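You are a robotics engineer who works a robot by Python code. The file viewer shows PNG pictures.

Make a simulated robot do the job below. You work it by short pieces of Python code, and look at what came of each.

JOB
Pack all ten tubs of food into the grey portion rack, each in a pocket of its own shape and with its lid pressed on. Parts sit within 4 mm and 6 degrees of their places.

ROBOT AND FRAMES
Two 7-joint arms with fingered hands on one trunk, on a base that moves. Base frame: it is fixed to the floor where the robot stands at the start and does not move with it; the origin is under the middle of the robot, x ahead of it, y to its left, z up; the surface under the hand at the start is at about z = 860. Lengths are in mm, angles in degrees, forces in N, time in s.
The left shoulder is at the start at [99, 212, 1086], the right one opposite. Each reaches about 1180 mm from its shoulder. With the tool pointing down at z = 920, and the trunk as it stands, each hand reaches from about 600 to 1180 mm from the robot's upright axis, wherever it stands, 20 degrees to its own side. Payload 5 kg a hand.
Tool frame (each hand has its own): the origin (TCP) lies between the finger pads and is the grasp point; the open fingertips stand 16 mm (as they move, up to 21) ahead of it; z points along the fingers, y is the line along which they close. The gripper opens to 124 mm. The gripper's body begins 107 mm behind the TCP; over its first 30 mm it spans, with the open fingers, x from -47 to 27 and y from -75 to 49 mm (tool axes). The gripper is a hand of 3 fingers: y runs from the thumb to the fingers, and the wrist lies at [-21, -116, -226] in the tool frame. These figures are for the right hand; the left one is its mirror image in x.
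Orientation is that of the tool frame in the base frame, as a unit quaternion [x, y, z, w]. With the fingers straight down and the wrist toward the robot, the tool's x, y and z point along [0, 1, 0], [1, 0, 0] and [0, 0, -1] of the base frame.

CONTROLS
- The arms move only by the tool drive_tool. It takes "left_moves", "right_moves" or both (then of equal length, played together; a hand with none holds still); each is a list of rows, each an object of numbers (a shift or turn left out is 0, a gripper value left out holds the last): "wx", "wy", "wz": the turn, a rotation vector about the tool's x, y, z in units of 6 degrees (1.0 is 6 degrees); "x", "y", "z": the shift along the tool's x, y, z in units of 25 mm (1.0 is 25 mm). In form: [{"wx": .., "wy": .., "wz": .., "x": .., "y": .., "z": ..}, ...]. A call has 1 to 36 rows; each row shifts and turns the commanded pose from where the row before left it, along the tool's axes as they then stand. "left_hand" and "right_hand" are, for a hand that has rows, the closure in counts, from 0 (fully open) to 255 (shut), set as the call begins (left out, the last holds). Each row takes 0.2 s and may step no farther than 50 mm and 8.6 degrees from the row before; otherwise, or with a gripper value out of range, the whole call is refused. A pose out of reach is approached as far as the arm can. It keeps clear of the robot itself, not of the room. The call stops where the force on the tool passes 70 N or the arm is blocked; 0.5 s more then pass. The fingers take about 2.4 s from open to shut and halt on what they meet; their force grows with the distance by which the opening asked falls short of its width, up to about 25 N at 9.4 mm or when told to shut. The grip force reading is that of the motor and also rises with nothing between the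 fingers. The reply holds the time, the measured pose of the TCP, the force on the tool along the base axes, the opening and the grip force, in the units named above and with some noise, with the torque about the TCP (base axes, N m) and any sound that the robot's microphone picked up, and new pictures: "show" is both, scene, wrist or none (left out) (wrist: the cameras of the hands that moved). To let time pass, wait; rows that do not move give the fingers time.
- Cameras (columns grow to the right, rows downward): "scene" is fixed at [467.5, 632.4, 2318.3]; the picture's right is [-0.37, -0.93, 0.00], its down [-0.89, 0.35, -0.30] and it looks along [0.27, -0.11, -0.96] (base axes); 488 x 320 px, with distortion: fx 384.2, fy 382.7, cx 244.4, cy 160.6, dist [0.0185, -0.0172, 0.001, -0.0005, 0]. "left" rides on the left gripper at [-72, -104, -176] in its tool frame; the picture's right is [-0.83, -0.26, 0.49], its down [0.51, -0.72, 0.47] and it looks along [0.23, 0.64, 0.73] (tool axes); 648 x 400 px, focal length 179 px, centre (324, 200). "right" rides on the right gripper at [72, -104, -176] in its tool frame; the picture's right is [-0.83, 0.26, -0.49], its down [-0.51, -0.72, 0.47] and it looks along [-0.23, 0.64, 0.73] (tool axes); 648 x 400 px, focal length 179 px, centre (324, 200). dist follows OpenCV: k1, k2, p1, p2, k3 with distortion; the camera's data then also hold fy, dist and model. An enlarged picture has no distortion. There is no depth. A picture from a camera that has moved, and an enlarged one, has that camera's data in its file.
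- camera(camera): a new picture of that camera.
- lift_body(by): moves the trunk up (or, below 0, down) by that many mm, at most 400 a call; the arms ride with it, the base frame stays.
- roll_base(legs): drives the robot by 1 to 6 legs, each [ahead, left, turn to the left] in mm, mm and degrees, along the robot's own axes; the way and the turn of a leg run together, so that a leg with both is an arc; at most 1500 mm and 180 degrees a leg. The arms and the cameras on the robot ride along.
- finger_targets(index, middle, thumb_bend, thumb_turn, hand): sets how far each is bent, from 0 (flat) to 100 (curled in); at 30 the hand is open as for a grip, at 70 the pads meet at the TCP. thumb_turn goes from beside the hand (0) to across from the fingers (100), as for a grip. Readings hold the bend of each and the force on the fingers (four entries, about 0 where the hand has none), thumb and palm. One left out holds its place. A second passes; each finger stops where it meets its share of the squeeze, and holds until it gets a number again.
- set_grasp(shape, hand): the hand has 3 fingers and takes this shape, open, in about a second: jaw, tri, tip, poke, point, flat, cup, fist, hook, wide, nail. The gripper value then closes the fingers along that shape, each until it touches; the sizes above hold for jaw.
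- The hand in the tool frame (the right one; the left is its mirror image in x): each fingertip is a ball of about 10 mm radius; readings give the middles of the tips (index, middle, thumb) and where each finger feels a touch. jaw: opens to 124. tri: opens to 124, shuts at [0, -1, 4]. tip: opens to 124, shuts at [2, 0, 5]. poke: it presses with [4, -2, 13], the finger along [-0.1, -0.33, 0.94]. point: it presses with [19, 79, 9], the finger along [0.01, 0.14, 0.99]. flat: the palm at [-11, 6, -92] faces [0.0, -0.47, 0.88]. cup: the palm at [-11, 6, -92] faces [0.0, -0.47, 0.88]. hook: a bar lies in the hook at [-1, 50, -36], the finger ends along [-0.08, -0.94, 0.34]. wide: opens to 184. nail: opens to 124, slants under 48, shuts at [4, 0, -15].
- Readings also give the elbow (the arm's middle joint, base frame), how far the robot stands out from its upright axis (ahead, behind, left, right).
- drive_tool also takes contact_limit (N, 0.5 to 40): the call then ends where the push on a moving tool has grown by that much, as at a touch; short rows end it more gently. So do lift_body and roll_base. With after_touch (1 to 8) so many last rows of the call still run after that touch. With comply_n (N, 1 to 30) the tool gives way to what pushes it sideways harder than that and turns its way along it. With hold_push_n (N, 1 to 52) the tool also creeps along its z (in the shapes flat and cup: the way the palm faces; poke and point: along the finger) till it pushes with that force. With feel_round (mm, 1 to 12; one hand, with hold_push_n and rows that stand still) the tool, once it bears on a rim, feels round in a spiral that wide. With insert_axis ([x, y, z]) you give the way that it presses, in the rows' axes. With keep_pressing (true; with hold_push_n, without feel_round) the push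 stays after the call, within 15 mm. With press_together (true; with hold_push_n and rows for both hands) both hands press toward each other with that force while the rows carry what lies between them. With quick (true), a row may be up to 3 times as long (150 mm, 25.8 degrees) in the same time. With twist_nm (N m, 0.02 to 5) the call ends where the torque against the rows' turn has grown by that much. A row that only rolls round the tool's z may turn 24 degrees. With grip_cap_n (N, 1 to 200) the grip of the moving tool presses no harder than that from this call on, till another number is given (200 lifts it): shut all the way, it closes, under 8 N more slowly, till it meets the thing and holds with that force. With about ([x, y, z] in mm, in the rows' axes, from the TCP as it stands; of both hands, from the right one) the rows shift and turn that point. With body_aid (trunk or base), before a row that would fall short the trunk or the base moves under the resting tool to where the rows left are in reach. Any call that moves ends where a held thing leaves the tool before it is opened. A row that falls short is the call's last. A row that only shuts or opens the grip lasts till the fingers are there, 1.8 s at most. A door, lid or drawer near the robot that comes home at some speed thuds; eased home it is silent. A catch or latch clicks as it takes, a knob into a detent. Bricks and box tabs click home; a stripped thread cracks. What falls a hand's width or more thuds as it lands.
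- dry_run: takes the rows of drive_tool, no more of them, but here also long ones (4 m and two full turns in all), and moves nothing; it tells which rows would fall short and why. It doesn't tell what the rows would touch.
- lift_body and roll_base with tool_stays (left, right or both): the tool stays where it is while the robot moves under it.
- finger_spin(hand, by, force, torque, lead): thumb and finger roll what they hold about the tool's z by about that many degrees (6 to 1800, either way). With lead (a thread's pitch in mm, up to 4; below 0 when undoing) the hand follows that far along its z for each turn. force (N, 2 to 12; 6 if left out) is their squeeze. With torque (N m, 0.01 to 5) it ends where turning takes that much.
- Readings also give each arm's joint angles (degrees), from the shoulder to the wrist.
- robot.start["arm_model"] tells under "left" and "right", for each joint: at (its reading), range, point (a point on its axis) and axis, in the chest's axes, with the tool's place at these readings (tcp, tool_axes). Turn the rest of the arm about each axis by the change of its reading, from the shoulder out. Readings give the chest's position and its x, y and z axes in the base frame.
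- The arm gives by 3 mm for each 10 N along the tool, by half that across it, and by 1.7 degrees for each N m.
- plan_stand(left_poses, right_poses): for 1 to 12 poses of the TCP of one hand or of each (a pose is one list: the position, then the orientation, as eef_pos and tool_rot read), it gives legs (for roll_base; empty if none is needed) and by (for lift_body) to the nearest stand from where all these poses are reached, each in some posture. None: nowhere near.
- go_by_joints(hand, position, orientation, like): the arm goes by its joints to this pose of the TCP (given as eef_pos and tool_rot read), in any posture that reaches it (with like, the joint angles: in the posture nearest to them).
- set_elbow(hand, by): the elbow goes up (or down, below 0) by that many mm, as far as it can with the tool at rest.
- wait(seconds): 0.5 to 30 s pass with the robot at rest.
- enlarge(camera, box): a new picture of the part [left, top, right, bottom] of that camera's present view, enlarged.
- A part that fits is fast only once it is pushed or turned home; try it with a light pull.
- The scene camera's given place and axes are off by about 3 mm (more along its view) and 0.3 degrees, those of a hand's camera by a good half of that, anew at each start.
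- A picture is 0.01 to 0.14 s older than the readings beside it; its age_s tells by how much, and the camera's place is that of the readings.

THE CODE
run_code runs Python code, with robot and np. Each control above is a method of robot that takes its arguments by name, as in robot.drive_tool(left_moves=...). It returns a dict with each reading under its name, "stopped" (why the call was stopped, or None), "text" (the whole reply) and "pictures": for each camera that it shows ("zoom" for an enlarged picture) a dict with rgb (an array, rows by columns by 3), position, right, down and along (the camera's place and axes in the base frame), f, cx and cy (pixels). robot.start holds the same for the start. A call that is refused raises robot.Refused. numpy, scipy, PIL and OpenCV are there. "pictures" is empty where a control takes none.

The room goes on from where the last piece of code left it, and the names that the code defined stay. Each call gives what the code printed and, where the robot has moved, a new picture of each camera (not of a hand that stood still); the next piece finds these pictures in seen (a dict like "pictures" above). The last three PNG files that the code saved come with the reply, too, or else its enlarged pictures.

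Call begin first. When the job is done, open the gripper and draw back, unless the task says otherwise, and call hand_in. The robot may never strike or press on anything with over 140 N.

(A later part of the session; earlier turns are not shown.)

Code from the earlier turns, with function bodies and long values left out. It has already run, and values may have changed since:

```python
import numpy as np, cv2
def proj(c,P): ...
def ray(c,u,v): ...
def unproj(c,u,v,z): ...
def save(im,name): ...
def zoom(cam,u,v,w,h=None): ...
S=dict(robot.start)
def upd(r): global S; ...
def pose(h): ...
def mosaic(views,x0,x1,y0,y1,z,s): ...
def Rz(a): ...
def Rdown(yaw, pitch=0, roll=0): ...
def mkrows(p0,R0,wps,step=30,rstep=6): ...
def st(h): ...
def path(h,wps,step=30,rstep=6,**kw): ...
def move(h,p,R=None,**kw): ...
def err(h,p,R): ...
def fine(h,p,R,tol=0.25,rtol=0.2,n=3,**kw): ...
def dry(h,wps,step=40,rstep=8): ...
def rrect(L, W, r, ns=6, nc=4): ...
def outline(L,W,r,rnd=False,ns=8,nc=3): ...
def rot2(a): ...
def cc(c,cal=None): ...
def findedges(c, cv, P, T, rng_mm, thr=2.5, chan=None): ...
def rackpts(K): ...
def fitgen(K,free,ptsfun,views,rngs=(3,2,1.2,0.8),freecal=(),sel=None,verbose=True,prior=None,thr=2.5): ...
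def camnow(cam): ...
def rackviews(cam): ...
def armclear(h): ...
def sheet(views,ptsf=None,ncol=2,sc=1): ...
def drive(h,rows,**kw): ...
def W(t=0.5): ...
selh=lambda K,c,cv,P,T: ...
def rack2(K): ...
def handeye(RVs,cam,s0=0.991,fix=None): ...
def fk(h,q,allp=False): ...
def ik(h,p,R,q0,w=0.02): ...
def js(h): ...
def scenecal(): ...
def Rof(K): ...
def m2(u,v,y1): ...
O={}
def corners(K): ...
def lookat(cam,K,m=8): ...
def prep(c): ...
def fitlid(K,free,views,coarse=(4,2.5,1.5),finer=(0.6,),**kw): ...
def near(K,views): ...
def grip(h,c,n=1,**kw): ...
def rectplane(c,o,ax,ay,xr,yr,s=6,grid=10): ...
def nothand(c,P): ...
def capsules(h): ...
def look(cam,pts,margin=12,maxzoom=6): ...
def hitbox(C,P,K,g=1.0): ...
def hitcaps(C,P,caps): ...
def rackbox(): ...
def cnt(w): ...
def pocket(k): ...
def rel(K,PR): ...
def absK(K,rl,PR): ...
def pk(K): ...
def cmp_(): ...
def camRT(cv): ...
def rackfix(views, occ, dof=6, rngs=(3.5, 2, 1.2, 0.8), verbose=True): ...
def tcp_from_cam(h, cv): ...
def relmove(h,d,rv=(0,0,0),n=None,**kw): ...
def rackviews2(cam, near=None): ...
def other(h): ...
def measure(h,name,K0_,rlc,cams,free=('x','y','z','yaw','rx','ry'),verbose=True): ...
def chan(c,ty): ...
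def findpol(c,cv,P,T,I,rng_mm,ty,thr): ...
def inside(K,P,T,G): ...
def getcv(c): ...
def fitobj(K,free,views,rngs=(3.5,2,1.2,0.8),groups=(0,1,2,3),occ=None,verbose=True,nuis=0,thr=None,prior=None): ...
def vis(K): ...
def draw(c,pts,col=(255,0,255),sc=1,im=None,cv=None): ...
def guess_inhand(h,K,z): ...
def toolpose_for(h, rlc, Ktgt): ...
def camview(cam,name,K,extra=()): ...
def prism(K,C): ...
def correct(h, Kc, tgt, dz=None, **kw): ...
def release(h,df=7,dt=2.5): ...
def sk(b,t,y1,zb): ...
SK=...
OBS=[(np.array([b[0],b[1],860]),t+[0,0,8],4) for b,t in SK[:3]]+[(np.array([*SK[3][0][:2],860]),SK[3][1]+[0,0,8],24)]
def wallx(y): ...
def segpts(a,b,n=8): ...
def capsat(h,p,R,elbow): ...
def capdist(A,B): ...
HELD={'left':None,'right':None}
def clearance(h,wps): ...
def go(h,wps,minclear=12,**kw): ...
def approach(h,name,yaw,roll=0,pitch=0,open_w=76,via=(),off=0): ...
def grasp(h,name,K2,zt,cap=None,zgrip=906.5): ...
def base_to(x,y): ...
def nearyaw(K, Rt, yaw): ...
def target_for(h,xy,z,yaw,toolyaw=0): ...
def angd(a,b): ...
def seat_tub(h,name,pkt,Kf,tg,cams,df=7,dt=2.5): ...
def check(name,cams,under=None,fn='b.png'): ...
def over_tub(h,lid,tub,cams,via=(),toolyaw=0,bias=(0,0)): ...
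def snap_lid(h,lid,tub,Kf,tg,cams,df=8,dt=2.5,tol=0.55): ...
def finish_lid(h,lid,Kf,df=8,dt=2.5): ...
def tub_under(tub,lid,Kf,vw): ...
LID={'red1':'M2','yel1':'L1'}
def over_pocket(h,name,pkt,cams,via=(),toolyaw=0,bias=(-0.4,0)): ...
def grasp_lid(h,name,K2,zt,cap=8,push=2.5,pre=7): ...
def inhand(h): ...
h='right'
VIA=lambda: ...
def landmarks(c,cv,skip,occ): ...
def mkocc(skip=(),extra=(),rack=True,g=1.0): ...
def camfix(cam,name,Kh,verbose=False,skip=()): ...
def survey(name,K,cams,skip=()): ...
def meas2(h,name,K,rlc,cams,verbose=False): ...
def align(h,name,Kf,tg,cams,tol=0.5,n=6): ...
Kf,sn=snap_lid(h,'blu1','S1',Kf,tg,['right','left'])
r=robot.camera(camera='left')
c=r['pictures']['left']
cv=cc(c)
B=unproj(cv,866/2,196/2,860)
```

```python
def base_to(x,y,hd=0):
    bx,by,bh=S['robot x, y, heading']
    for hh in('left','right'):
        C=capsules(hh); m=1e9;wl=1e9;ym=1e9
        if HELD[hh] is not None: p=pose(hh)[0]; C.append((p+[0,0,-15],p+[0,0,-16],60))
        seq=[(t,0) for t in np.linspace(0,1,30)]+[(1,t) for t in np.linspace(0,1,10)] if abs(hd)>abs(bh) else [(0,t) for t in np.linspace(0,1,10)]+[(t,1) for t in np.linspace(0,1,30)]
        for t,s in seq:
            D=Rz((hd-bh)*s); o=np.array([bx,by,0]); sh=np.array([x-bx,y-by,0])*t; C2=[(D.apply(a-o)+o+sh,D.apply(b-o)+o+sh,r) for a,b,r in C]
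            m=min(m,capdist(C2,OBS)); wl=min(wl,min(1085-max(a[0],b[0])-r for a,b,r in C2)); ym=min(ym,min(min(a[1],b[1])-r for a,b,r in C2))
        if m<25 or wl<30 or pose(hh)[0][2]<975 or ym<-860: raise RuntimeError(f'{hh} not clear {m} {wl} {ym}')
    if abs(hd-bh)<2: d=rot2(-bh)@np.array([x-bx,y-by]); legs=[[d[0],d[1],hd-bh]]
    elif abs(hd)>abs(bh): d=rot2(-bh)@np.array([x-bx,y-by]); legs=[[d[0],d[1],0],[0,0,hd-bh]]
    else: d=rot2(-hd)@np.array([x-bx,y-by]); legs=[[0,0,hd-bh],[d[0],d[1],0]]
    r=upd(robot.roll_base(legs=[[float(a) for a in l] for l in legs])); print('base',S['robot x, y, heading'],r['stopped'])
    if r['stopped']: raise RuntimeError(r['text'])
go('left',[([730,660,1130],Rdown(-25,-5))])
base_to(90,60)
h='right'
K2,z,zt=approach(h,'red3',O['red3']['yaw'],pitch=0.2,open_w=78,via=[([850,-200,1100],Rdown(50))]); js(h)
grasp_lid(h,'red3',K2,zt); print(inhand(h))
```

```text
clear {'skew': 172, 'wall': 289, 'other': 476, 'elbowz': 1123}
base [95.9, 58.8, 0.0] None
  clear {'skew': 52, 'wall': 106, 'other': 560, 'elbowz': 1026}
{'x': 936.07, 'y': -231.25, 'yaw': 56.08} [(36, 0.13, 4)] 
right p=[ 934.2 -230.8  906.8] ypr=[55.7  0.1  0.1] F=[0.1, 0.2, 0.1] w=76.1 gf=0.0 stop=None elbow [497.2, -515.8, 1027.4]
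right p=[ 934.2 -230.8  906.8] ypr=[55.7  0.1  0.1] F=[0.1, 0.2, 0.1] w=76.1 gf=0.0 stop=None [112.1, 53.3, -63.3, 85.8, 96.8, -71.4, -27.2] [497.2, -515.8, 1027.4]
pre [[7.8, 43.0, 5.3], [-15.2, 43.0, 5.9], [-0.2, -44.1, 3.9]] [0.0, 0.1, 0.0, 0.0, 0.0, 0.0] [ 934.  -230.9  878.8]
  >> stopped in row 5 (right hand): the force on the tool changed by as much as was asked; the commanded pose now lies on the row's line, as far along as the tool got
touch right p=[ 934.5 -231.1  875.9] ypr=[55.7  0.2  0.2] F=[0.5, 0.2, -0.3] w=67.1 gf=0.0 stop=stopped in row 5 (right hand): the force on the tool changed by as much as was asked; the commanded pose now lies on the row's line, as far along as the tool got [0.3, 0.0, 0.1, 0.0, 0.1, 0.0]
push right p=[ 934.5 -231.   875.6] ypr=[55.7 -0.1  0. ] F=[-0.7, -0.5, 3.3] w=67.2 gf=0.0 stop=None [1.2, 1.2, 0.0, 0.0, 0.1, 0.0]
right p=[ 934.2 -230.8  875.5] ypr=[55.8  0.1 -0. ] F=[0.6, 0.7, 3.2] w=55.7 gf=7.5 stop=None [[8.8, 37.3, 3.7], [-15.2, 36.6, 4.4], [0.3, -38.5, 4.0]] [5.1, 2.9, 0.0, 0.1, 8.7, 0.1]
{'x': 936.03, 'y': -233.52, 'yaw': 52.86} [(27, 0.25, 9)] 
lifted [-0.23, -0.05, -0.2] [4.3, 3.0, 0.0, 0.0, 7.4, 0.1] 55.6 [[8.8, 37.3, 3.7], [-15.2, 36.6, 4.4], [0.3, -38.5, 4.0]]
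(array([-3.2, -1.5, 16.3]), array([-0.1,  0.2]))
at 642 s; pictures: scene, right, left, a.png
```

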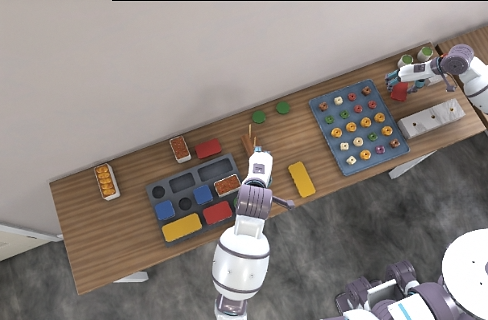

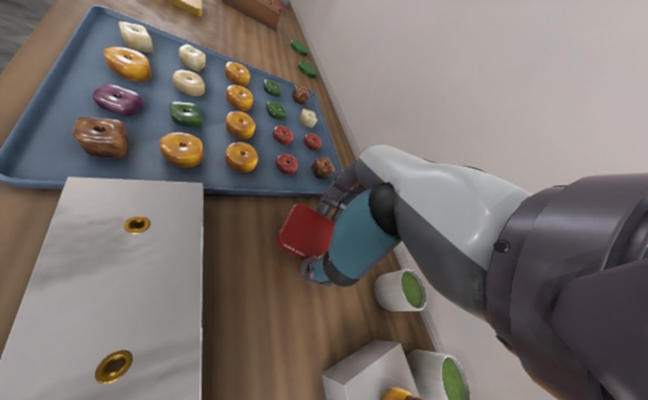

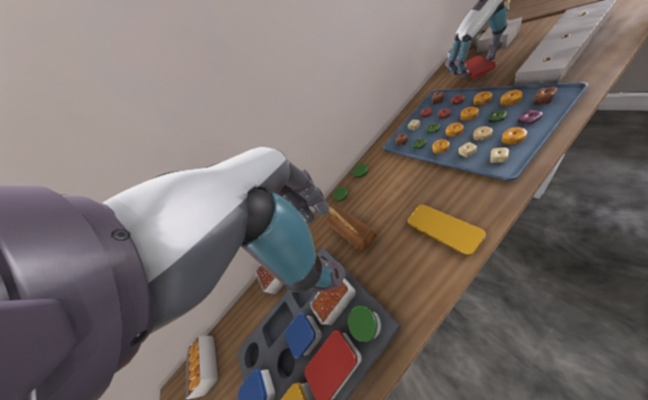

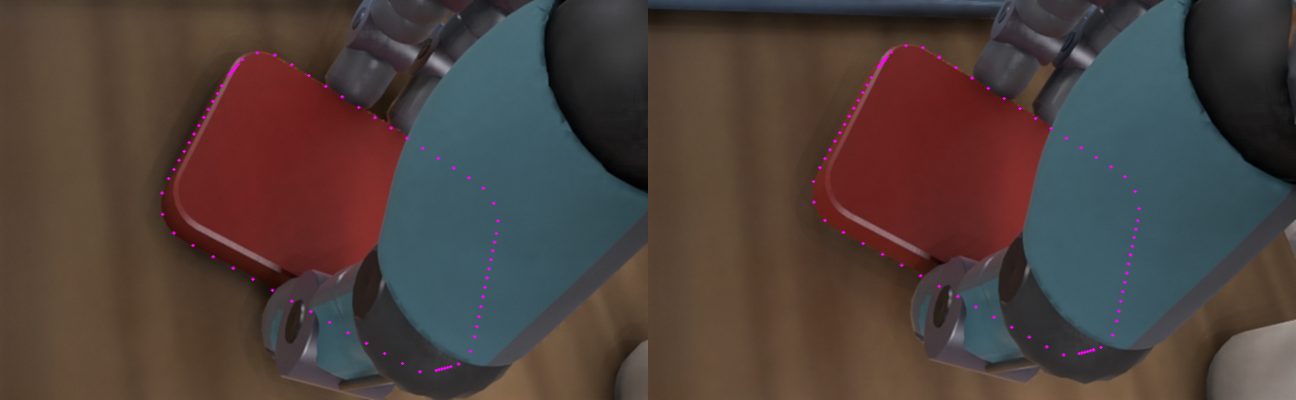

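```python
go(h,[(np.r_[pose(h)[0][:2]+[-10,15],1010],None),([770,-190,1010],Rdown(5))],step=25)
base_to(72,610)
go('left',[([850,900,1000],Rdown(-55,-20))]); js('left')
Kf,tg=over_tub(h,'red3','M3',['right','left'],via=[([745,380,1000],Rdown(0)),([745,560,985],None)]); print(inhand(h),S[h+'_grip_width'])
```

```text
clear {'skew': 73, 'wall': 113, 'other': 542, 'elbowz': 1037}
base [69.7, 612.2, -0.2] None
  clear {'skew': 412, 'wall': 185, 'other': 458, 'elbowz': 1095}
left p=[ 848.6  898.3 1001.7] ypr=[-55.2 -20.1  -0.1] F=[0.5, 0.3, -1.0] w=69.4 gf=0.1 stop=None [124.3, 69.5, -78.4, 100.2, 118.7, -49.0, -32.6] [370.4, 1256.4, 1095.1]
  clear {'skew': 52, 'wall': 209, 'other': 222, 'elbowz': 1061}
right p=[811.4 574.6 944.4] ypr=[5.3 0.1 0.2] F=[-0.1, 0.4, -0.1] w=54.7 gf=8.2 stop=None [119.5, 37.2, -71.7, 115.0, 56.5, -91.5, 66.6] [567.9, 133.5, 1053.4]
{'x': 811.69, 'y': 571.37, 'z': 926.75, 'yaw': 4.57, 'rx': 0.3, 'ry': -0.34} [(30, 0.07, 0), (50, 0.07, 1), (26, 0.1, 2)] [[-0.1, -0.2, 0.1], [0.0, 0.1, -0.0], [0.0, 0.1, 0.0]]
{'x': 810.3292190683483, 'y': 571.159038584705, 'z': 928.1, 'yaw': 2.1967115384972837}
(array([-3. ,  0.4, 17.3]), array([0.2, 0.4])) 54.7
at 656 s; pictures: scene, right, left, b.png
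```

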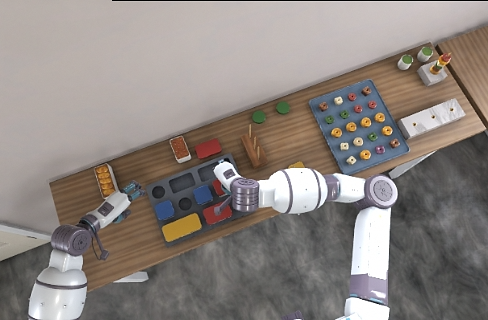

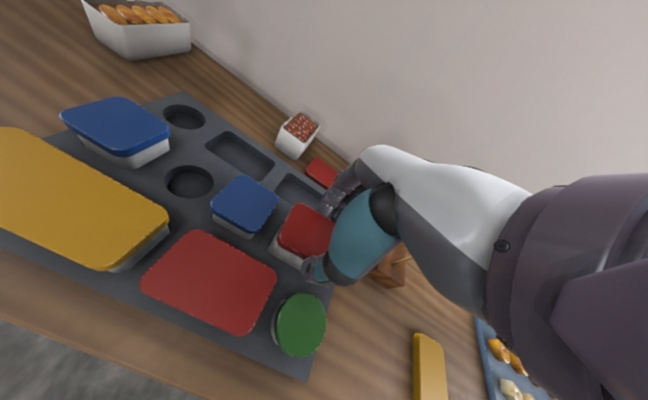

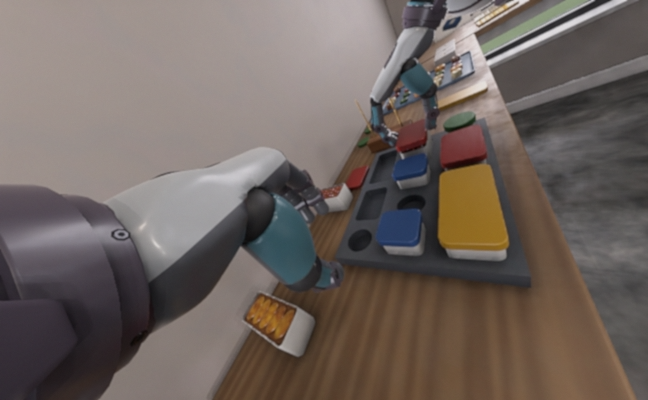

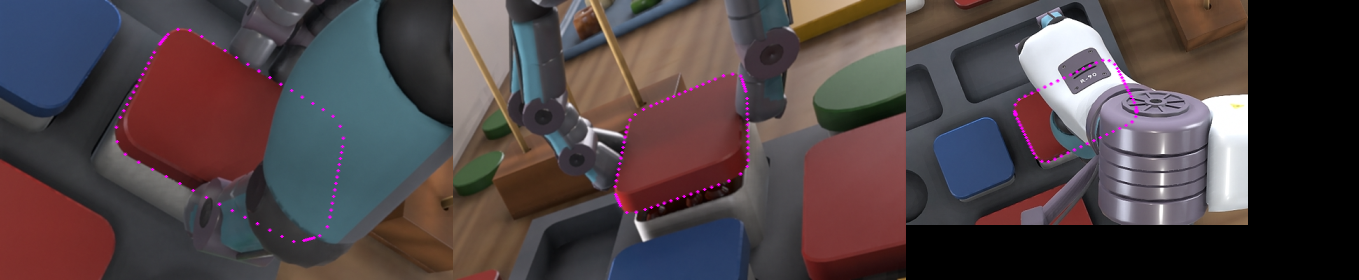

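```python
Kf,sn=snap_lid(h,'red3','M3',Kf,tg,['right','left']); print(inhand(h))
if sn and Kf['z']<909.3:
    relmove(h,[-0.8,0,0]); finish_lid(h,'red3',Kf,7,2.8); LID['red3']='M3'
    go(h,[([805,570,1000],Rdown(0)),([745,560,1000],None),([745,400,1000],None)]); W()
    check('red3',['right','left','scene'],'M3')
```

```text
{'x': 810.55, 'y': 571.47, 'z': 920.84, 'yaw': 2.43, 'rx': -0.39, 'ry': -0.16} [(30, 0.07, 0), (50, 0.06, 4), (25, 0.04, 0)] [[-0.1, -0.2, 0.0], [0.1, 0.1, -0.0], [0.0, 0.0, 0.0]]
aligned 0.38 0.2 0.39 (array([-3.1,  0.6, 17.6]), array([-0.1,  0.4]))
  >> heard: snap | stopped in row 18 (right hand): the force on the tool changed by as much as was asked; the commanded pose now lies on the row's line, as far along as the tool got
down 12.7 of 12.5 right p=[810.  572.4 926.1] ypr=[ 3.1  0.1 -0.2] F=[0.4, 0.3, 1.9] w=53.6 gf=7.8 stop=None [0.86, -0.54, 1.98]
{'x': 810.8, 'y': 570.52, 'z': 908.26, 'yaw': 2.59, 'rx': 0.0, 'ry': -0.11} [(29, 0.2, 9), (39, 0.05, 2), (25, 0.07, 0)] [[-0.1, 0.4, -0.1], [-0.0, -0.0, 0.0], [0.1, -0.4, 0.0]]
snap True
(array([-3.5,  0.4, 17.2]), array([0.3, 0.3]))
rel 77.1 [[8.4, 47.7, 6.1], [-15.0, 47.5, 5.1], [-0.8, -43.6, 3.9]] [0.0, 0.0, 0.1, 0.0, 0.0, 0.1] [-0.2, 0.1, -0.1]
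  clear {'skew': 46, 'wall': 207, 'other': 239, 'elbowz': 1072}
{'x': 810.39, 'y': 571.3, 'z': 907.99, 'yaw': 1.89, 'rx': -0.1, 'ry': -0.01} [(72, 0.05, 0), (56, 0.07, 0), (72, 0.1, 21)] [[-0.2, -0.5, 0.2], [0.1, 0.4, -0.4], [0.0, 0.1, 0.2]]
red3 in Mm off [-0.05 -0.84] top 920.04
at 668 s; pictures: scene, right, a.png, b.png
```

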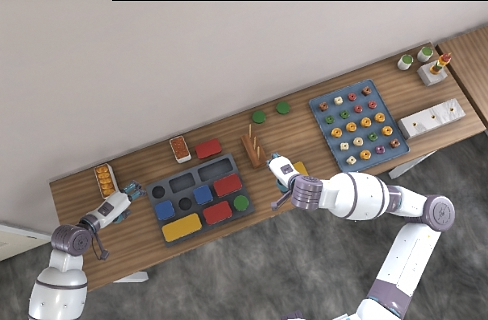

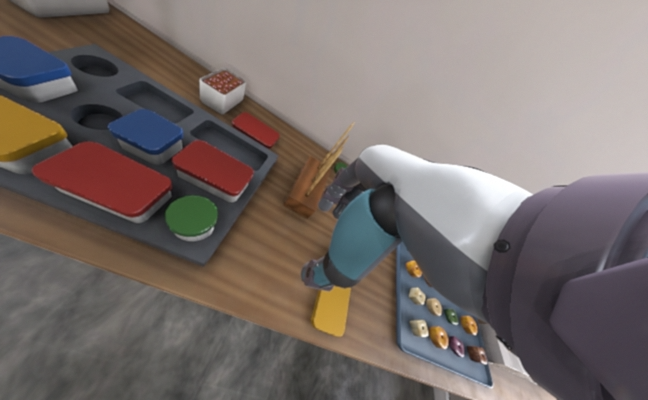

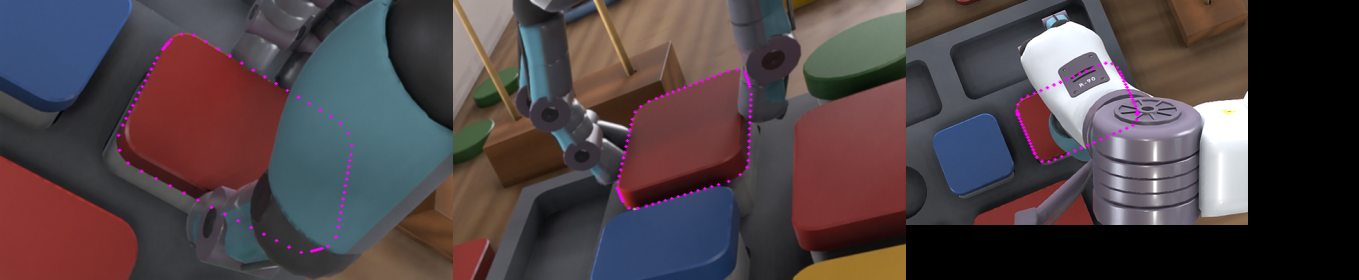

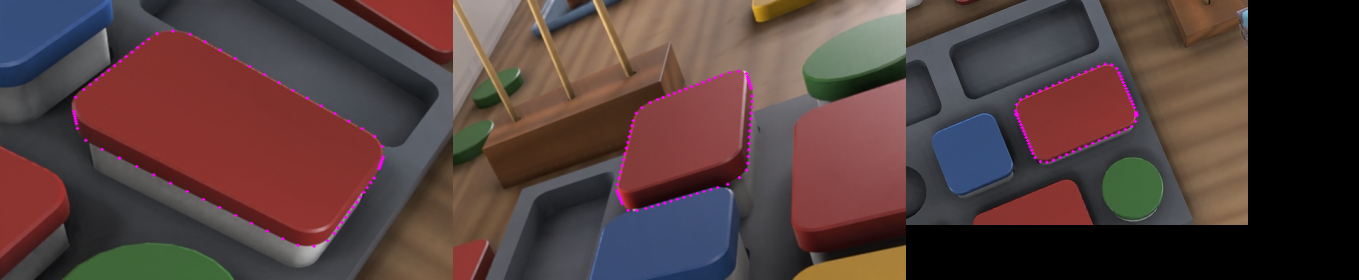

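```python
for l,t in LID.items(): O[t].update(x=O[l]['x'],y=O[l]['y'])
def trip_right():
    go('right',[([745,400,1080],None),([700,260,1150],Rdown(15))])
    go('left',[(np.r_[pose('left')[0][:2],1100],None),([750,760,1130],Rdown(-55))])
    base_to(150,-10,-20); js('left'); js('right'); print(S['stands out'])
trip_right()
h='left'
go(h,[([960,-230,1100],Rdown(-78,0,6))]); js(h)
```

```text
clear {'skew': 53, 'wall': 272, 'other': 424, 'elbowz': 1090}
  clear {'skew': 298, 'wall': 186, 'other': 395, 'elbowz': 1100}
base [152.7, -14.9, -19.9] None
left p=[ 844.1 -104.  1129.3] ypr=[-74.7   0.1   0. ] F=[-0.3, 0.5, -0.5] w=69.4 gf=0.0 stop=None [145.0, 55.3, -80.0, 108.5, 107.5, -73.4, 2.8] [709.9, 406.3, 1191.5]
right p=[ 625.6 -557.  1148.5] ypr=[-4.8 -0.2 -0.1] F=[0.4, 0.3, -0.6] w=76.7 gf=0.0 stop=None [127.0, 71.9, -51.4, 116.6, 89.7, -92.7, 28.9] [189.8, -724.9, 1114.7]
[751.0, 297.0, 671.0, 747.0]
  clear {'skew': 90, 'wall': 104, 'other': 346, 'elbowz': 1193}
left p=[ 958.6 -233.4 1101.4] ypr=[-77.8   0.1   5.7] F=[0.6, -0.5, -0.5] w=69.4 gf=0.0 stop=None [141.5, 38.1, -83.0, 87.6, 100.7, -69.3, -7.7] [769.3, 268.7, 1193.9]
at 682 s; pictures: scene, right, left
```

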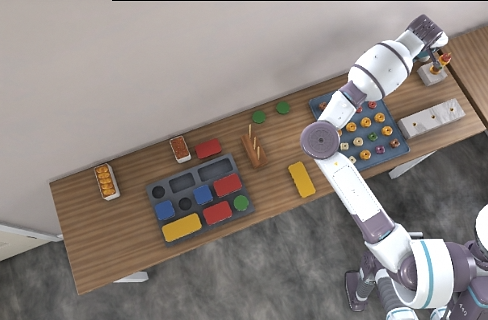

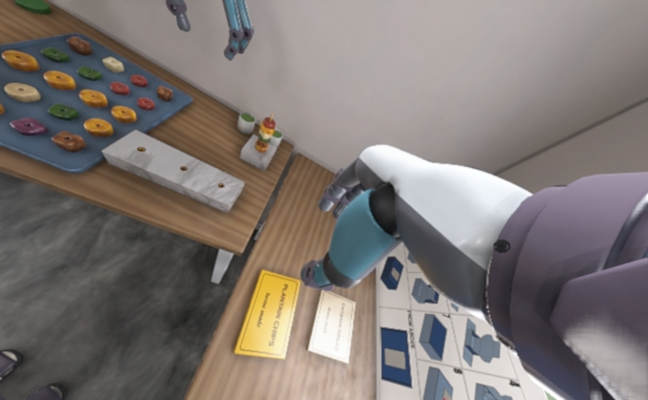

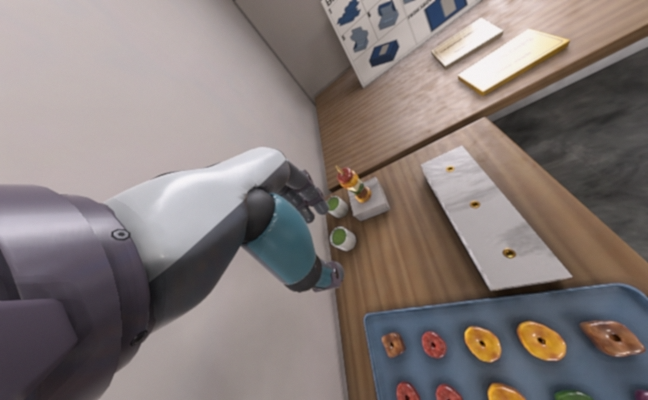

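```python
vw=[]
for k in('R2','R3'):
    print(pk(O[k])); z=lookat('left',O[k],15); vw.append(z); O[k]=fitobj(O[k],['x','y'],[z],occ=mkocc([k]))
z=look('left',[SK[3][0],SK[3][1]],35); z2=look('right',[SK[3][0],SK[3][1]],35)
save(np.vstack([np.hstack([sheet([vw[0]],vis(O['R2']),1),sheet([vw[1]],vis(O['R3']),1)]),sheet([z,z2],segpts(SK[3][0],SK[3][1],14))]),'a.png')
for k in('R2','R3'):
  for yaw,roll in((-80,6),(-85,8),(-78,9)):
    R=Rdown(yaw,0,roll); print(k,yaw,roll,clearance(h,[(np.array([O[k]['x'],O[k]['y'],1090]),R),(np.array([O[k]['x'],O[k]['y'],905]),R)]))
```

```text
{'x': 1040.69, 'y': -315.28, 'z': 860.5, 'yaw': 0.0, 'rx': 0.0, 'ry': 0.0}
{'x': 1041.63, 'y': -315.22} [(81, 0.11, 0)] 
{'x': 1044.44, 'y': -411.54, 'z': 860.5, 'yaw': 0.0, 'rx': 0.0, 'ry': 0.0}
{'x': 1045.58, 'y': -411.19} [(56, 0.15, 0)] 
R2 -80 6 {'skew': 35, 'wall': 25, 'other': 344, 'elbowz': 1100}
R2 -85 8 {'skew': 30, 'wall': 31, 'other': 342, 'elbowz': 1096}
R2 -78 9 {'skew': 30, 'wall': 27, 'other': 342, 'elbowz': 1107}
R3 -80 6 {'skew': 16, 'wall': 22, 'other': 304, 'elbowz': 1102}
R3 -85 8 {'skew': 12, 'wall': 28, 'other': 309, 'elbowz': 1099}
R3 -78 9 {'skew': 7, 'wall': 25, 'other': 292, 'elbowz': 1109}
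at 682 s; pictures: a.png
```

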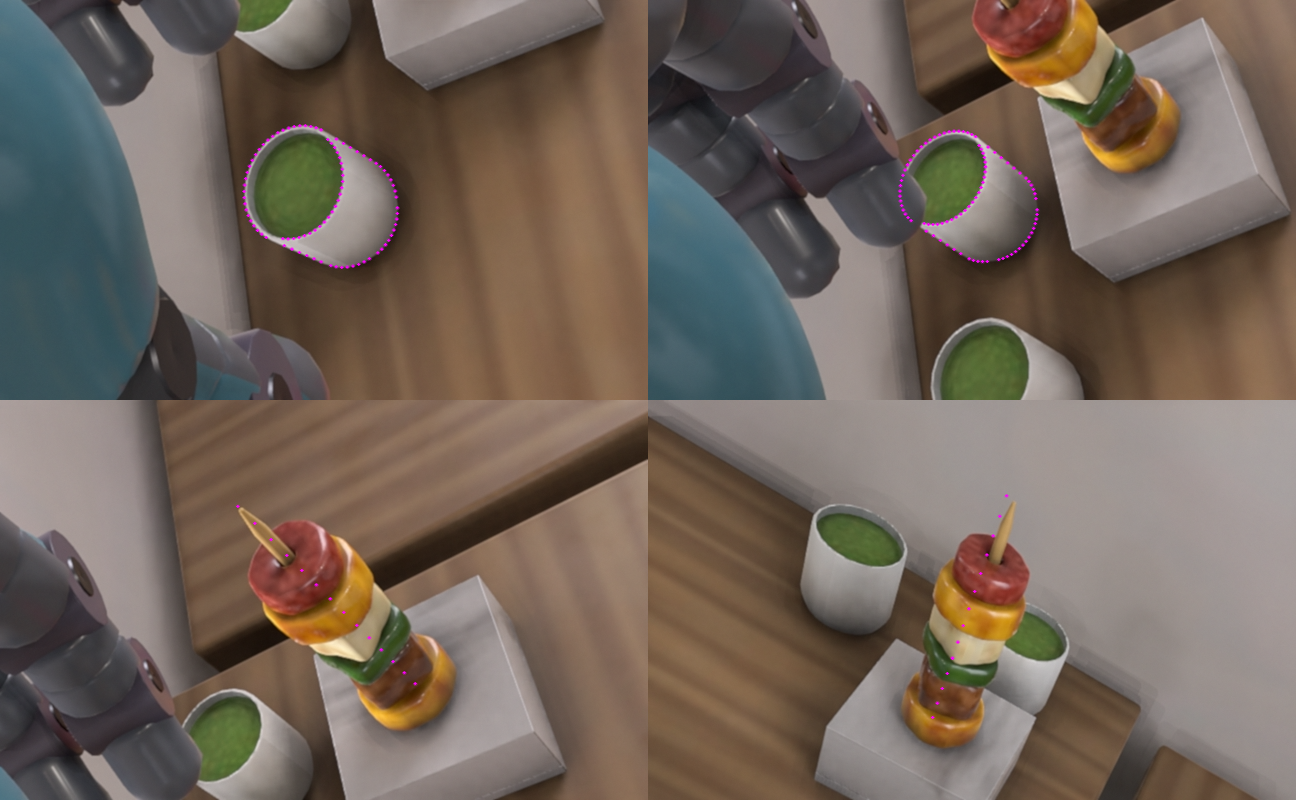

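```python
K2,z,zt=approach(h,'R2',-80,roll=6,open_w=67,via=[([1020,-290,1080],Rdown(-80,0,6))]); js(h)
grasp(h,'R2',K2,zt,cap=10,zgrip=905); print(inhand(h))
```

```text
clear {'skew': 35, 'wall': 25, 'other': 346, 'elbowz': 1120}
{'x': 1041.1, 'y': -315.99} [(64, 0.1, 0)] 
left p=[1039.9 -316.6  945.5] ypr=[-80.    0.1   6. ] F=[-0.3, 0.1, 0.1] w=66.1 gf=0.1 stop=None elbow [795.3, 176.6, 1124.7]
left p=[1039.9 -316.6  945.5] ypr=[-80.    0.1   6. ] F=[-0.3, 0.1, 0.1] w=66.1 gf=0.1 stop=None [130.4, 27.4, -86.7, 71.8, 97.2, -59.2, -18.6] [795.3, 176.6, 1124.7]
left p=[1038.4 -318.6  904. ] ypr=[-80.    0.1   6. ] F=[1.2, 0.9, -0.2] w=38.8 gf=9.8 stop=None [[-9.4, 28.4, 4.9], [16.4, 28.3, 5.9], [-0.4, -31.8, 3.6]] [5.1, 3.5, 0.0, 0.0, 9.6, 0.0]
{'x': 1039.48, 'y': -314.45} [(40, 0.07, 0)] 
lifted [-0.17, -0.02, -1.23] [4.9, 3.5, 0.1, 0.0, 9.5, 0.1] 38.8
(array([-2.6, -1.6, 42.1]), array([-6. ,  0.1]))
at 693 s; pictures: scene, left, a.png
```

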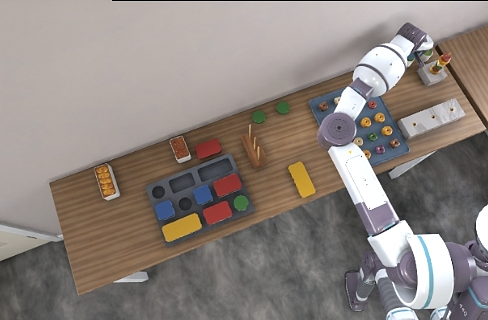

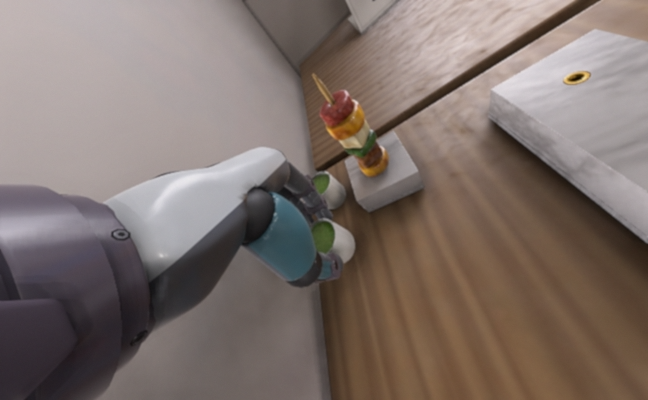

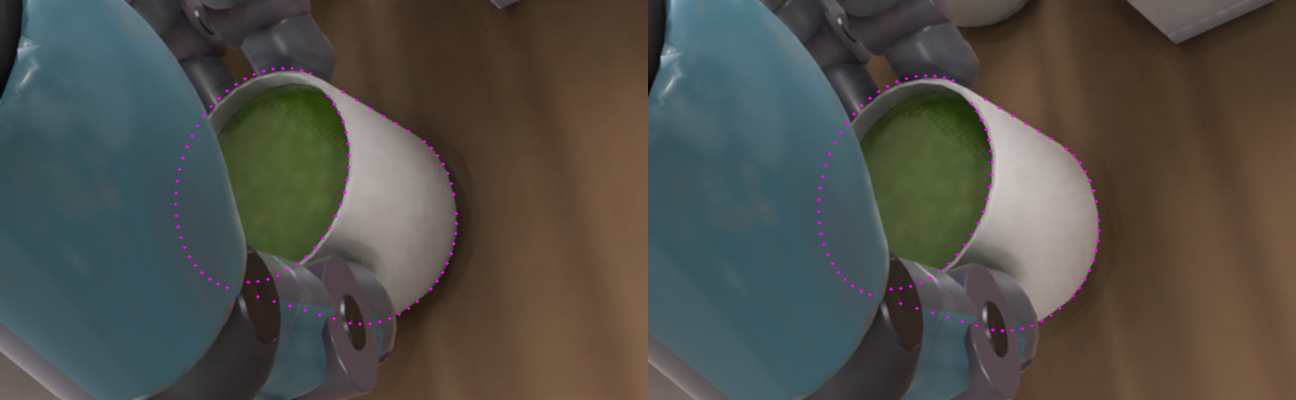

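```python
def trip_back(y=720):
    go('left',[(np.r_[pose('left')[0][:2],980],None),([1020,-270,1060],None),([840,-100,1130],Rdown(-70,0,6))],step=22)
    base_to(70,y,0); js('left'); js('right')
trip_back()
go('right',[([735,380,1080],Rdown(20,-5)),([735,400,1000],Rdown(30,-15))]); js('right')
Kf,tg=over_pocket(h,'R2','Rm',['left','right'],bias=(0,0)); print(inhand(h))
```

```text
clear {'skew': 34, 'wall': 26, 'other': 359, 'elbowz': 1125}
base [71.0, 716.2, 0.3] None
left p=[ 742.7  874.3 1129.7] ypr=[-49.9  -0.1   6.2] F=[-0.2, -0.2, -0.4] w=39.0 gf=10.4 stop=None [148.6, 56.3, -81.9, 113.3, 100.4, -73.3, 9.4] [438.2, 1306.3, 1201.6]
right p=[ 702.9  369.7 1149.1] ypr=[15.5 -0.2 -0.1] F=[0.2, 0.7, 0.6] w=76.7 gf=0.0 stop=None [129.0, 72.0, -52.8, 116.4, 90.2, -92.7, 28.9] [343.7, 59.1, 1114.4]
  clear {'skew': 65, 'wall': 285, 'other': 381, 'elbowz': 1078}
right p=[731.8 400.1 998.8] ypr=[ 29.8 -15.    0. ] F=[-1.1, 0.1, -0.6] w=76.7 gf=0.0 stop=None [107.5, 83.5, -55.5, 125.6, 85.1, -53.3, 15.4] [257.1, 31.5, 1076.3]
  clear {'skew': 267, 'wall': 215, 'other': 197, 'elbowz': 1203}
left p=[808.  741.1 935.1] ypr=[0.3 0.2 5.9] F=[-0.7, 0.1, -0.1] w=39.0 gf=9.9 stop=None [141.6, 33.5, -98.2, 113.9, 64.4, -84.2, 80.6] [572.7, 1165.8, 1190.4]
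{'x': 807.26, 'y': 744.42, 'z': 891.83, 'rx': -0.08, 'ry': -0.12} [(40, 0.08, 0), (54, 0.12, 3)] [[-0.0, -0.3, -0.2], [0.0, 0.3, 0.2], [0.0, 0.0, 0.0]]
{'x': 807.1049166976289, 'y': 744.0295147911274, 'z': 892.6, 'yaw': 80.0}
(array([-2.4, -1.3, 43.2]), array([-5.7,  0. ]))
at 712 s; pictures: scene, right, left, a.png
```

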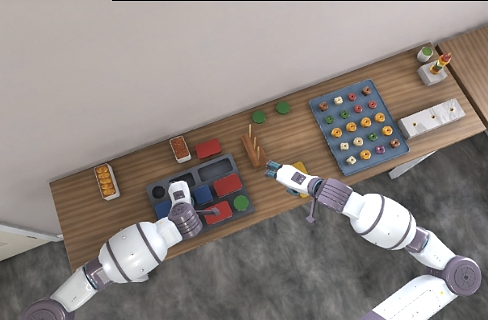

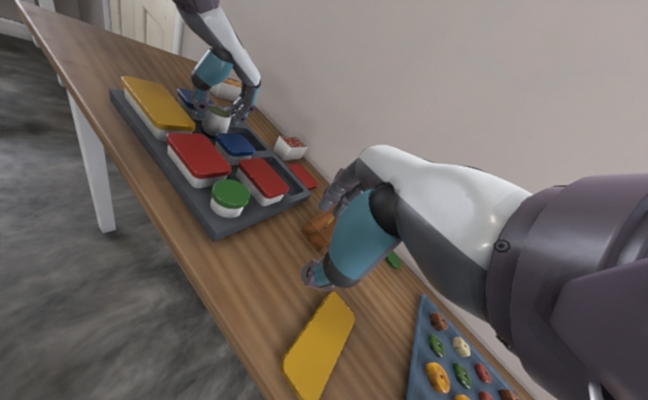

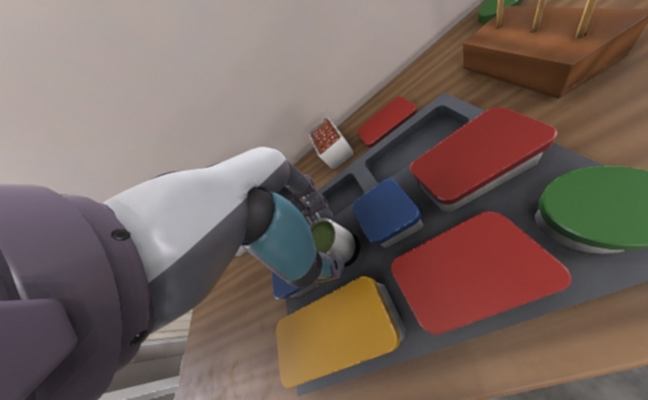

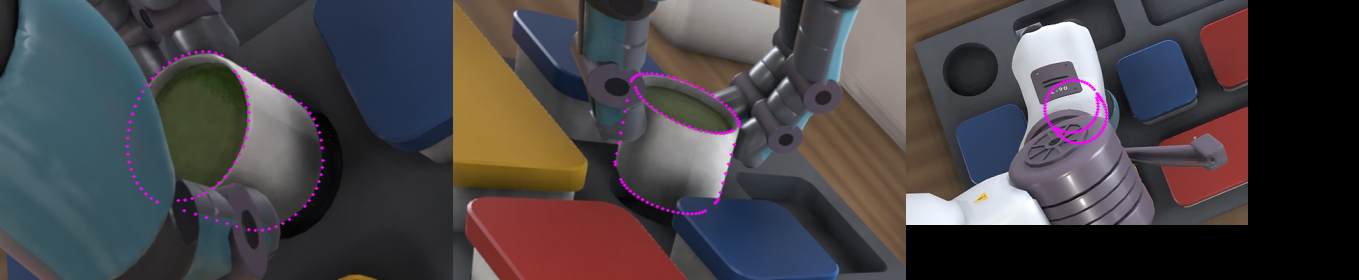

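```python
seat_tub(h,'R2','Rm',Kf,tg,['left','right'],df=7,dt=3)
go(h,[([808,745,1000],Rdown(0)),([830,930,1000],Rdown(-40,-10))]); W()
check('R2',['left','right','scene'])
go('left',[([850,1080,1000],Rdown(-55,-20))])
go('right',[([735,400,1060],Rdown(30,-5))])
base_to(90,580)
h='right'
K2,z,zt=approach(h,'grn3',78,pitch=0.2,roll=-2.5,open_w=72,via=[([850,220,1020],Rdown(70))]); js(h)
save(sheet([z],vis(K2),1),'a.png')
```

```text
aligned 0.42 0.0 0.12 (array([-2.4, -1.3, 43.2]), array([-5.7,  0. ]))
  >> stopped in row 15 (left hand): the force on the tool changed by as much as was asked; the commanded pose now lies on the row's line, as far along as the tool got
down 23.9 of 23.7 left p=[807.8 742.2 911.2] ypr=[0.3 0.2 5.9] F=[-0.1, -0.1, 0.6] w=38.8 gf=10.0 stop=None [-0.4, 0.2, 0.59]
force [-0.4, 0.2, 0.59]
rel 58.5 [[-9.3, 38.1, 3.6], [16.1, 36.3, 5.1], [0.6, -33.7, 3.6]] [0.0, 0.0, 0.1, 0.0, 0.2, 0.0] [-0.9, 0.6, 0.0]
  clear {'skew': 275, 'wall': 196, 'other': 208, 'elbowz': 1128}
{'x': 807.71, 'y': 745.23, 'z': 867.91, 'rx': 0.27, 'ry': -0.09} [(61, 0.07, 0), (58, 0.11, 5), (61, 0.06, 0)] [[-0.0, -0.1, 0.2], [-0.1, -0.1, -0.2], [0.1, 0.2, -0.0]]
R2 in Rm off [0.6 1.2] top 916.91
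  clear {'skew': 485, 'wall': 184, 'other': 475, 'elbowz': 1089}
  clear {'skew': 65, 'wall': 287, 'other': 579, 'elbowz': 1078}
base [83.3, 580.1, 0.3] None
  clear {'skew': 108, 'wall': 6, 'other': 582, 'elbowz': 1049}
{'x': 1045.61, 'y': 239.26} [(36, 0.05, 0)] 
right p=[1041.9  241.7  907.7] ypr=[77.9  0.2 -2.6] F=[0.6, -0.4, 0.7] w=73.5 gf=0.1 stop=None elbow [594.4, 122.0, 1048.7]
right p=[1041.9  241.7  907.7] ypr=[77.9  0.2 -2.6] F=[0.6, -0.4, 0.7] w=73.5 gf=0.1 stop=None [117.5, 34.8, -58.2, 44.6, 99.6, -88.9, -69.9] [594.4, 122.0, 1048.7]
at 733 s; pictures: scene, right, left, b.png, a.png
```

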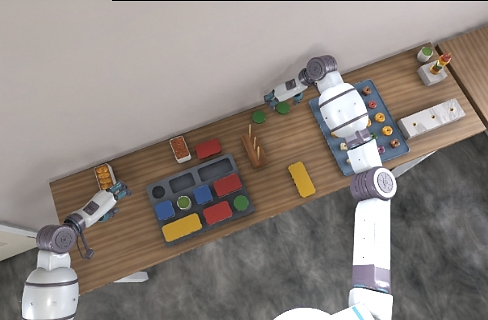

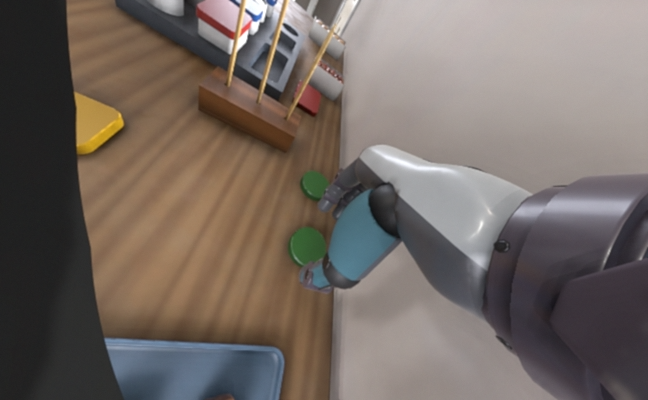

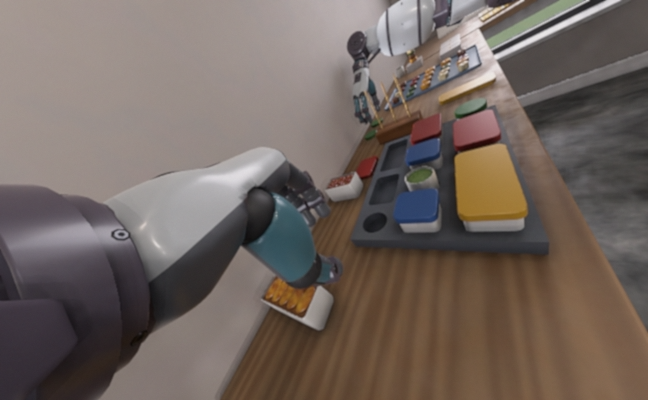

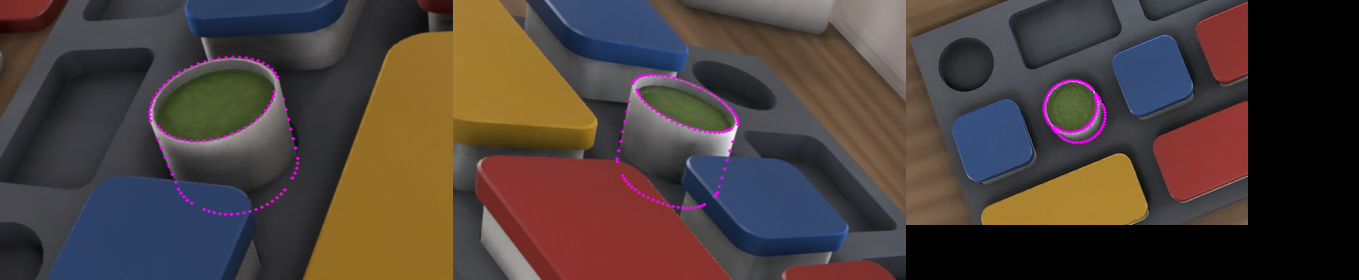

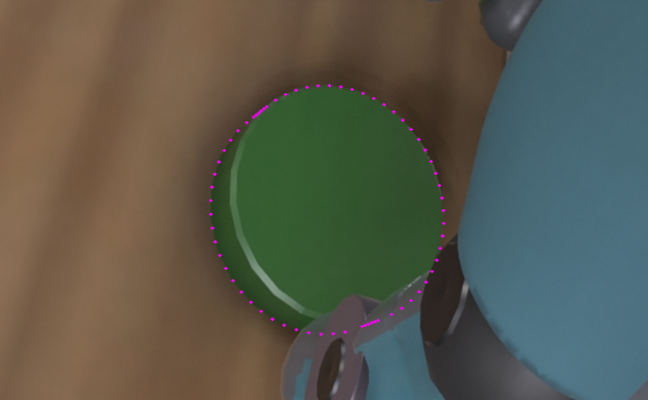

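```python
upd(robot.set_elbow(hand=h,by=70)); js(h)
grasp_lid(h,'grn3',K2,(zt+pose(h)[0][2])/2); print(inhand(h))
Kf,tg=over_tub(h,'grn3','R2',['right','left'],via=[(np.r_[pose(h)[0][:2]-[15,0],985],None),([820,240,985],Rdown(45)),([750,330,985],Rdown(0)),([750,600,985],None)]); print(inhand(h),S[h+'_grip_width'])
```

```text
right p=[1041.9  241.6  908.2] ypr=[77.9  0.2 -2.6] F=[0.3, 0.3, 0.3] w=73.5 gf=0.0 stop=None [129.6, 37.3, -92.0, 44.5, 126.3, -78.5, -74.5] [586.6, 108.4, 1115.1]
pre [[7.3, 40.9, 5.2], [-14.5, 40.2, 5.0], [0.1, -41.2, 3.6]] [0.0, 0.0, 0.1, 0.0, 0.1, 0.0] [1043.4  241.8  878.4]
  >> stopped in row 4 (right hand): the force on the tool changed by as much as was asked; the commanded pose now lies on the row's line, as far along as the tool got
touch right p=[1043.1  240.8  876.8] ypr=[77.8  0.3 -2.5] F=[0.2, -0.7, 0.7] w=60.4 gf=0.0 stop=stopped in row 4 (right hand): the force on the tool changed by as much as was asked; the commanded pose now lies on the row's line, as far along as the tool got [0.1, 0.0, 0.0, 0.0, 0.0, 0.0]
push right p=[1042.9  240.2  876.7] ypr=[77.9 -0.  -2.5] F=[0.3, -0.8, 3.5] w=60.0 gf=0.2 stop=None [3.8, 0.0, 0.0, 0.1, 0.0, 0.0]
right p=[1042.8  240.3  876.8] ypr=[77.8  0.2 -2.4] F=[0.9, 0.4, 2.6] w=44.4 gf=7.9 stop=None [[7.2, 31.5, 4.9], [-16.3, 31.5, 4.8], [1.1, -36.0, 4.3]] [5.1, 3.9, 0.1, 0.0, 7.5, 0.1]
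{'x': 1045.44, 'y': 239.74} [(28, 0.05, 1)] 
lifted [-0.07, -0.09, -0.22] [3.6, 3.5, 0.1, 0.0, 7.2, 0.0] 44.1 [[7.2, 31.5, 4.9], [-16.3, 31.5, 4.8], [1.1, -36.0, 4.3]]
(array([-2.2, -0.4, 17.8]), array([2.5, 0.1]))
  clear {'skew': 50, 'wall': 12, 'other': 105, 'elbowz': 1120}
right p=[807.  749.3 945.9] ypr=[-0.2 -0.1 -2.5] F=[0.4, 1.2, -1.2] w=44.1 gf=7.6 stop=None [144.4, 12.5, -99.0, 103.0, 68.9, -83.9, 92.1] [638.2, 303.9, 1226.7]
{'x': 806.58, 'y': 745.62, 'z': 927.34, 'rx': 0.74, 'ry': 0.17} [(28, 0.07, 1), (38, 0.04, 0)] [[-0.1, -0.1, 0.0], [0.1, 0.1, 0.0], [0.0, 0.0, 0.0]]
{'x': 807.7056446424895, 'y': 745.2284666950953, 'z': 928.1, 'yaw': 282.0}
(array([-2.6, -0.4, 18.6]), array([2.8, 0.6])) 44.1
at 755 s; pictures: scene, right, a.png, b.png
```

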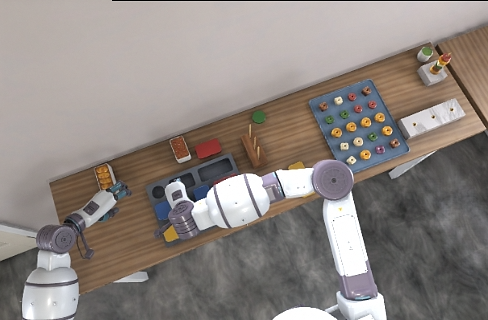

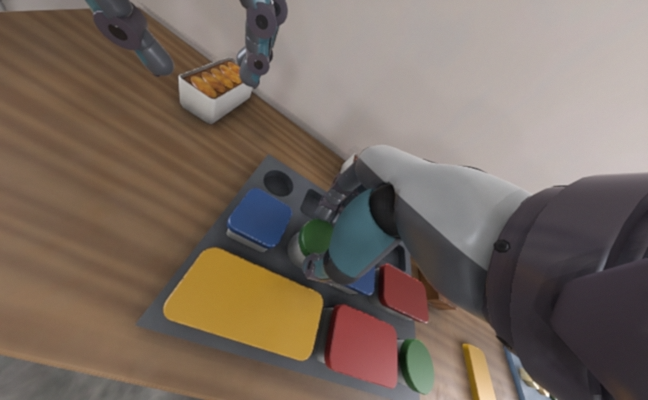

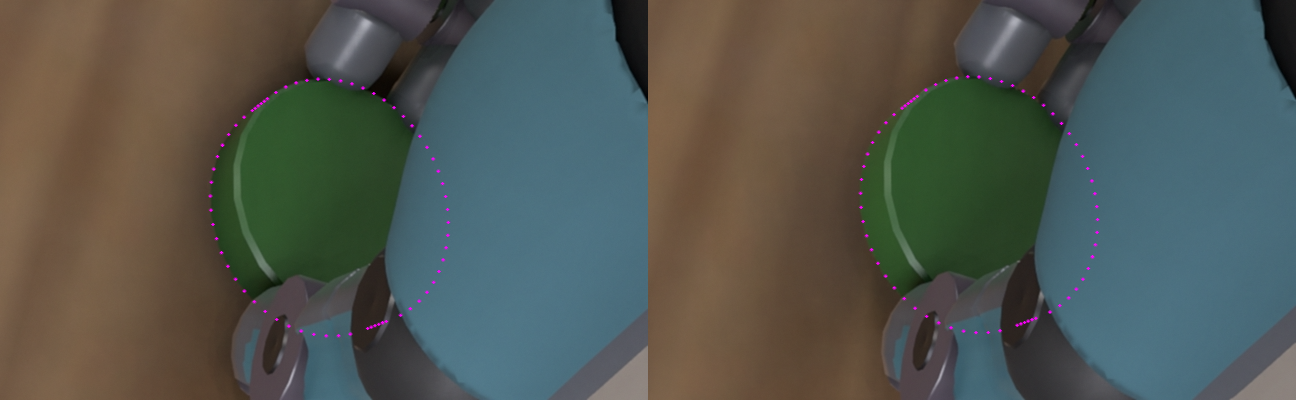

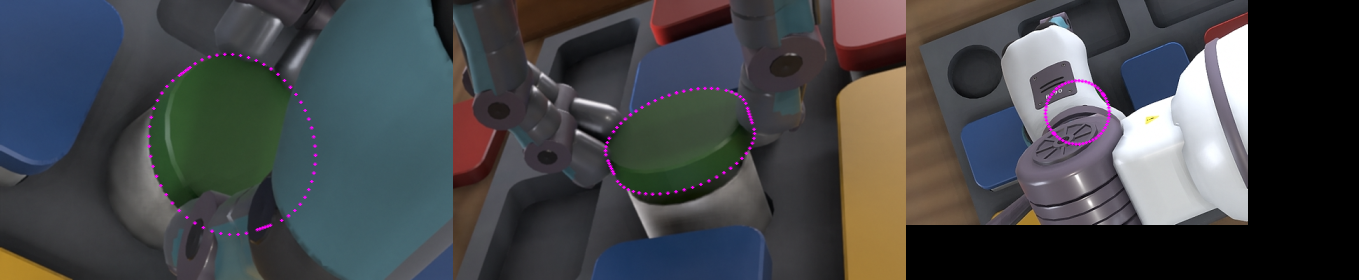

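```python
Kf,sn=snap_lid(h,'grn3','R2',Kf,tg,['right','left']); print(inhand(h))
if sn and Kf['z']<909.3:
    relmove(h,[-0.8,0,0]); finish_lid(h,'grn3',Kf,7,2.8); LID['grn3']='R2'
    go(h,[([805,745,1000],Rdown(0)),([750,600,1000],None),([750,540,1000],None)]); W()
    check('grn3',['right','left','scene'],'R2')
```

```text
{'x': 807.1, 'y': 744.88, 'z': 921.2, 'rx': -0.46, 'ry': -0.18} [(29, 0.08, 1), (38, 0.09, 2)] [[-0.1, -0.1, 0.0], [0.1, 0.1, -0.0], [0.0, 0.0, 0.0]]
{'x': 806.98, 'y': 744.9, 'z': 921.35, 'rx': -0.41, 'ry': -0.15} [(29, 0.08, 1), (38, 0.09, 1)] [[-0.1, -0.1, 0.0], [0.1, 0.1, -0.0], [0.0, 0.0, 0.0]]
{'x': 808.18, 'y': 745.64, 'z': 920.51, 'rx': -0.23, 'ry': 0.17} [(29, 0.07, 0), (38, 0.05, 1)] [[-0.1, -0.1, 0.1], [0.1, 0.1, -0.1], [0.0, 0.0, 0.0]]
aligned 0.63 0.0 0.23 (array([-2.5, -0.5, 18.5]), array([2.9, 0.3]))
  >> heard: snap | stopped in row 16 (right hand): the force on the tool changed by as much as was asked; the commanded pose now lies on the row's line, as far along as the tool got
down 12.3 of 12.2 right p=[808.3 748.3 926.4] ypr=[-0.1  0.6 -2.8] F=[-0.3, 0.1, 0.8] w=44.1 gf=8.2 stop=None [-0.5, -0.46, 1.14]
{'x': 808.13, 'y': 744.77, 'z': 908.32, 'rx': -0.35, 'ry': -0.28} [(28, 0.08, 1), (36, 0.06, 0)] [[-0.1, -0.1, 0.1], [0.1, 0.1, -0.1], [0.0, 0.0, 0.0]]
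snap True
(array([-2.6, -0.8, 18.4]), array([2.4, 0.3]))
rel 65.1 [[8.1, 39.8, 5.6], [-15.7, 39.6, 4.8], [-0.9, -38.9, 3.7]] [0.0, 0.1, 0.0, 0.0, 0.0, 0.1] [0.6, -0.9, -0.4]
  clear {'skew': 99, 'wall': 211, 'other': 112, 'elbowz': 1227}
{'x': 807.86, 'y': 744.88, 'z': 908.63, 'rx': -0.19, 'ry': -0.18} [(67, 0.07, 0), (67, 0.07, 1), (67, 0.06, 10)] [[0.2, -0.1, -0.1], [0.0, -0.0, 0.1], [-0.2, 0.1, 0.0]]
grn3 in Rm off [0.75 0.85] top 920.68
at 768 s; pictures: scene, right, a.png, b.png
```

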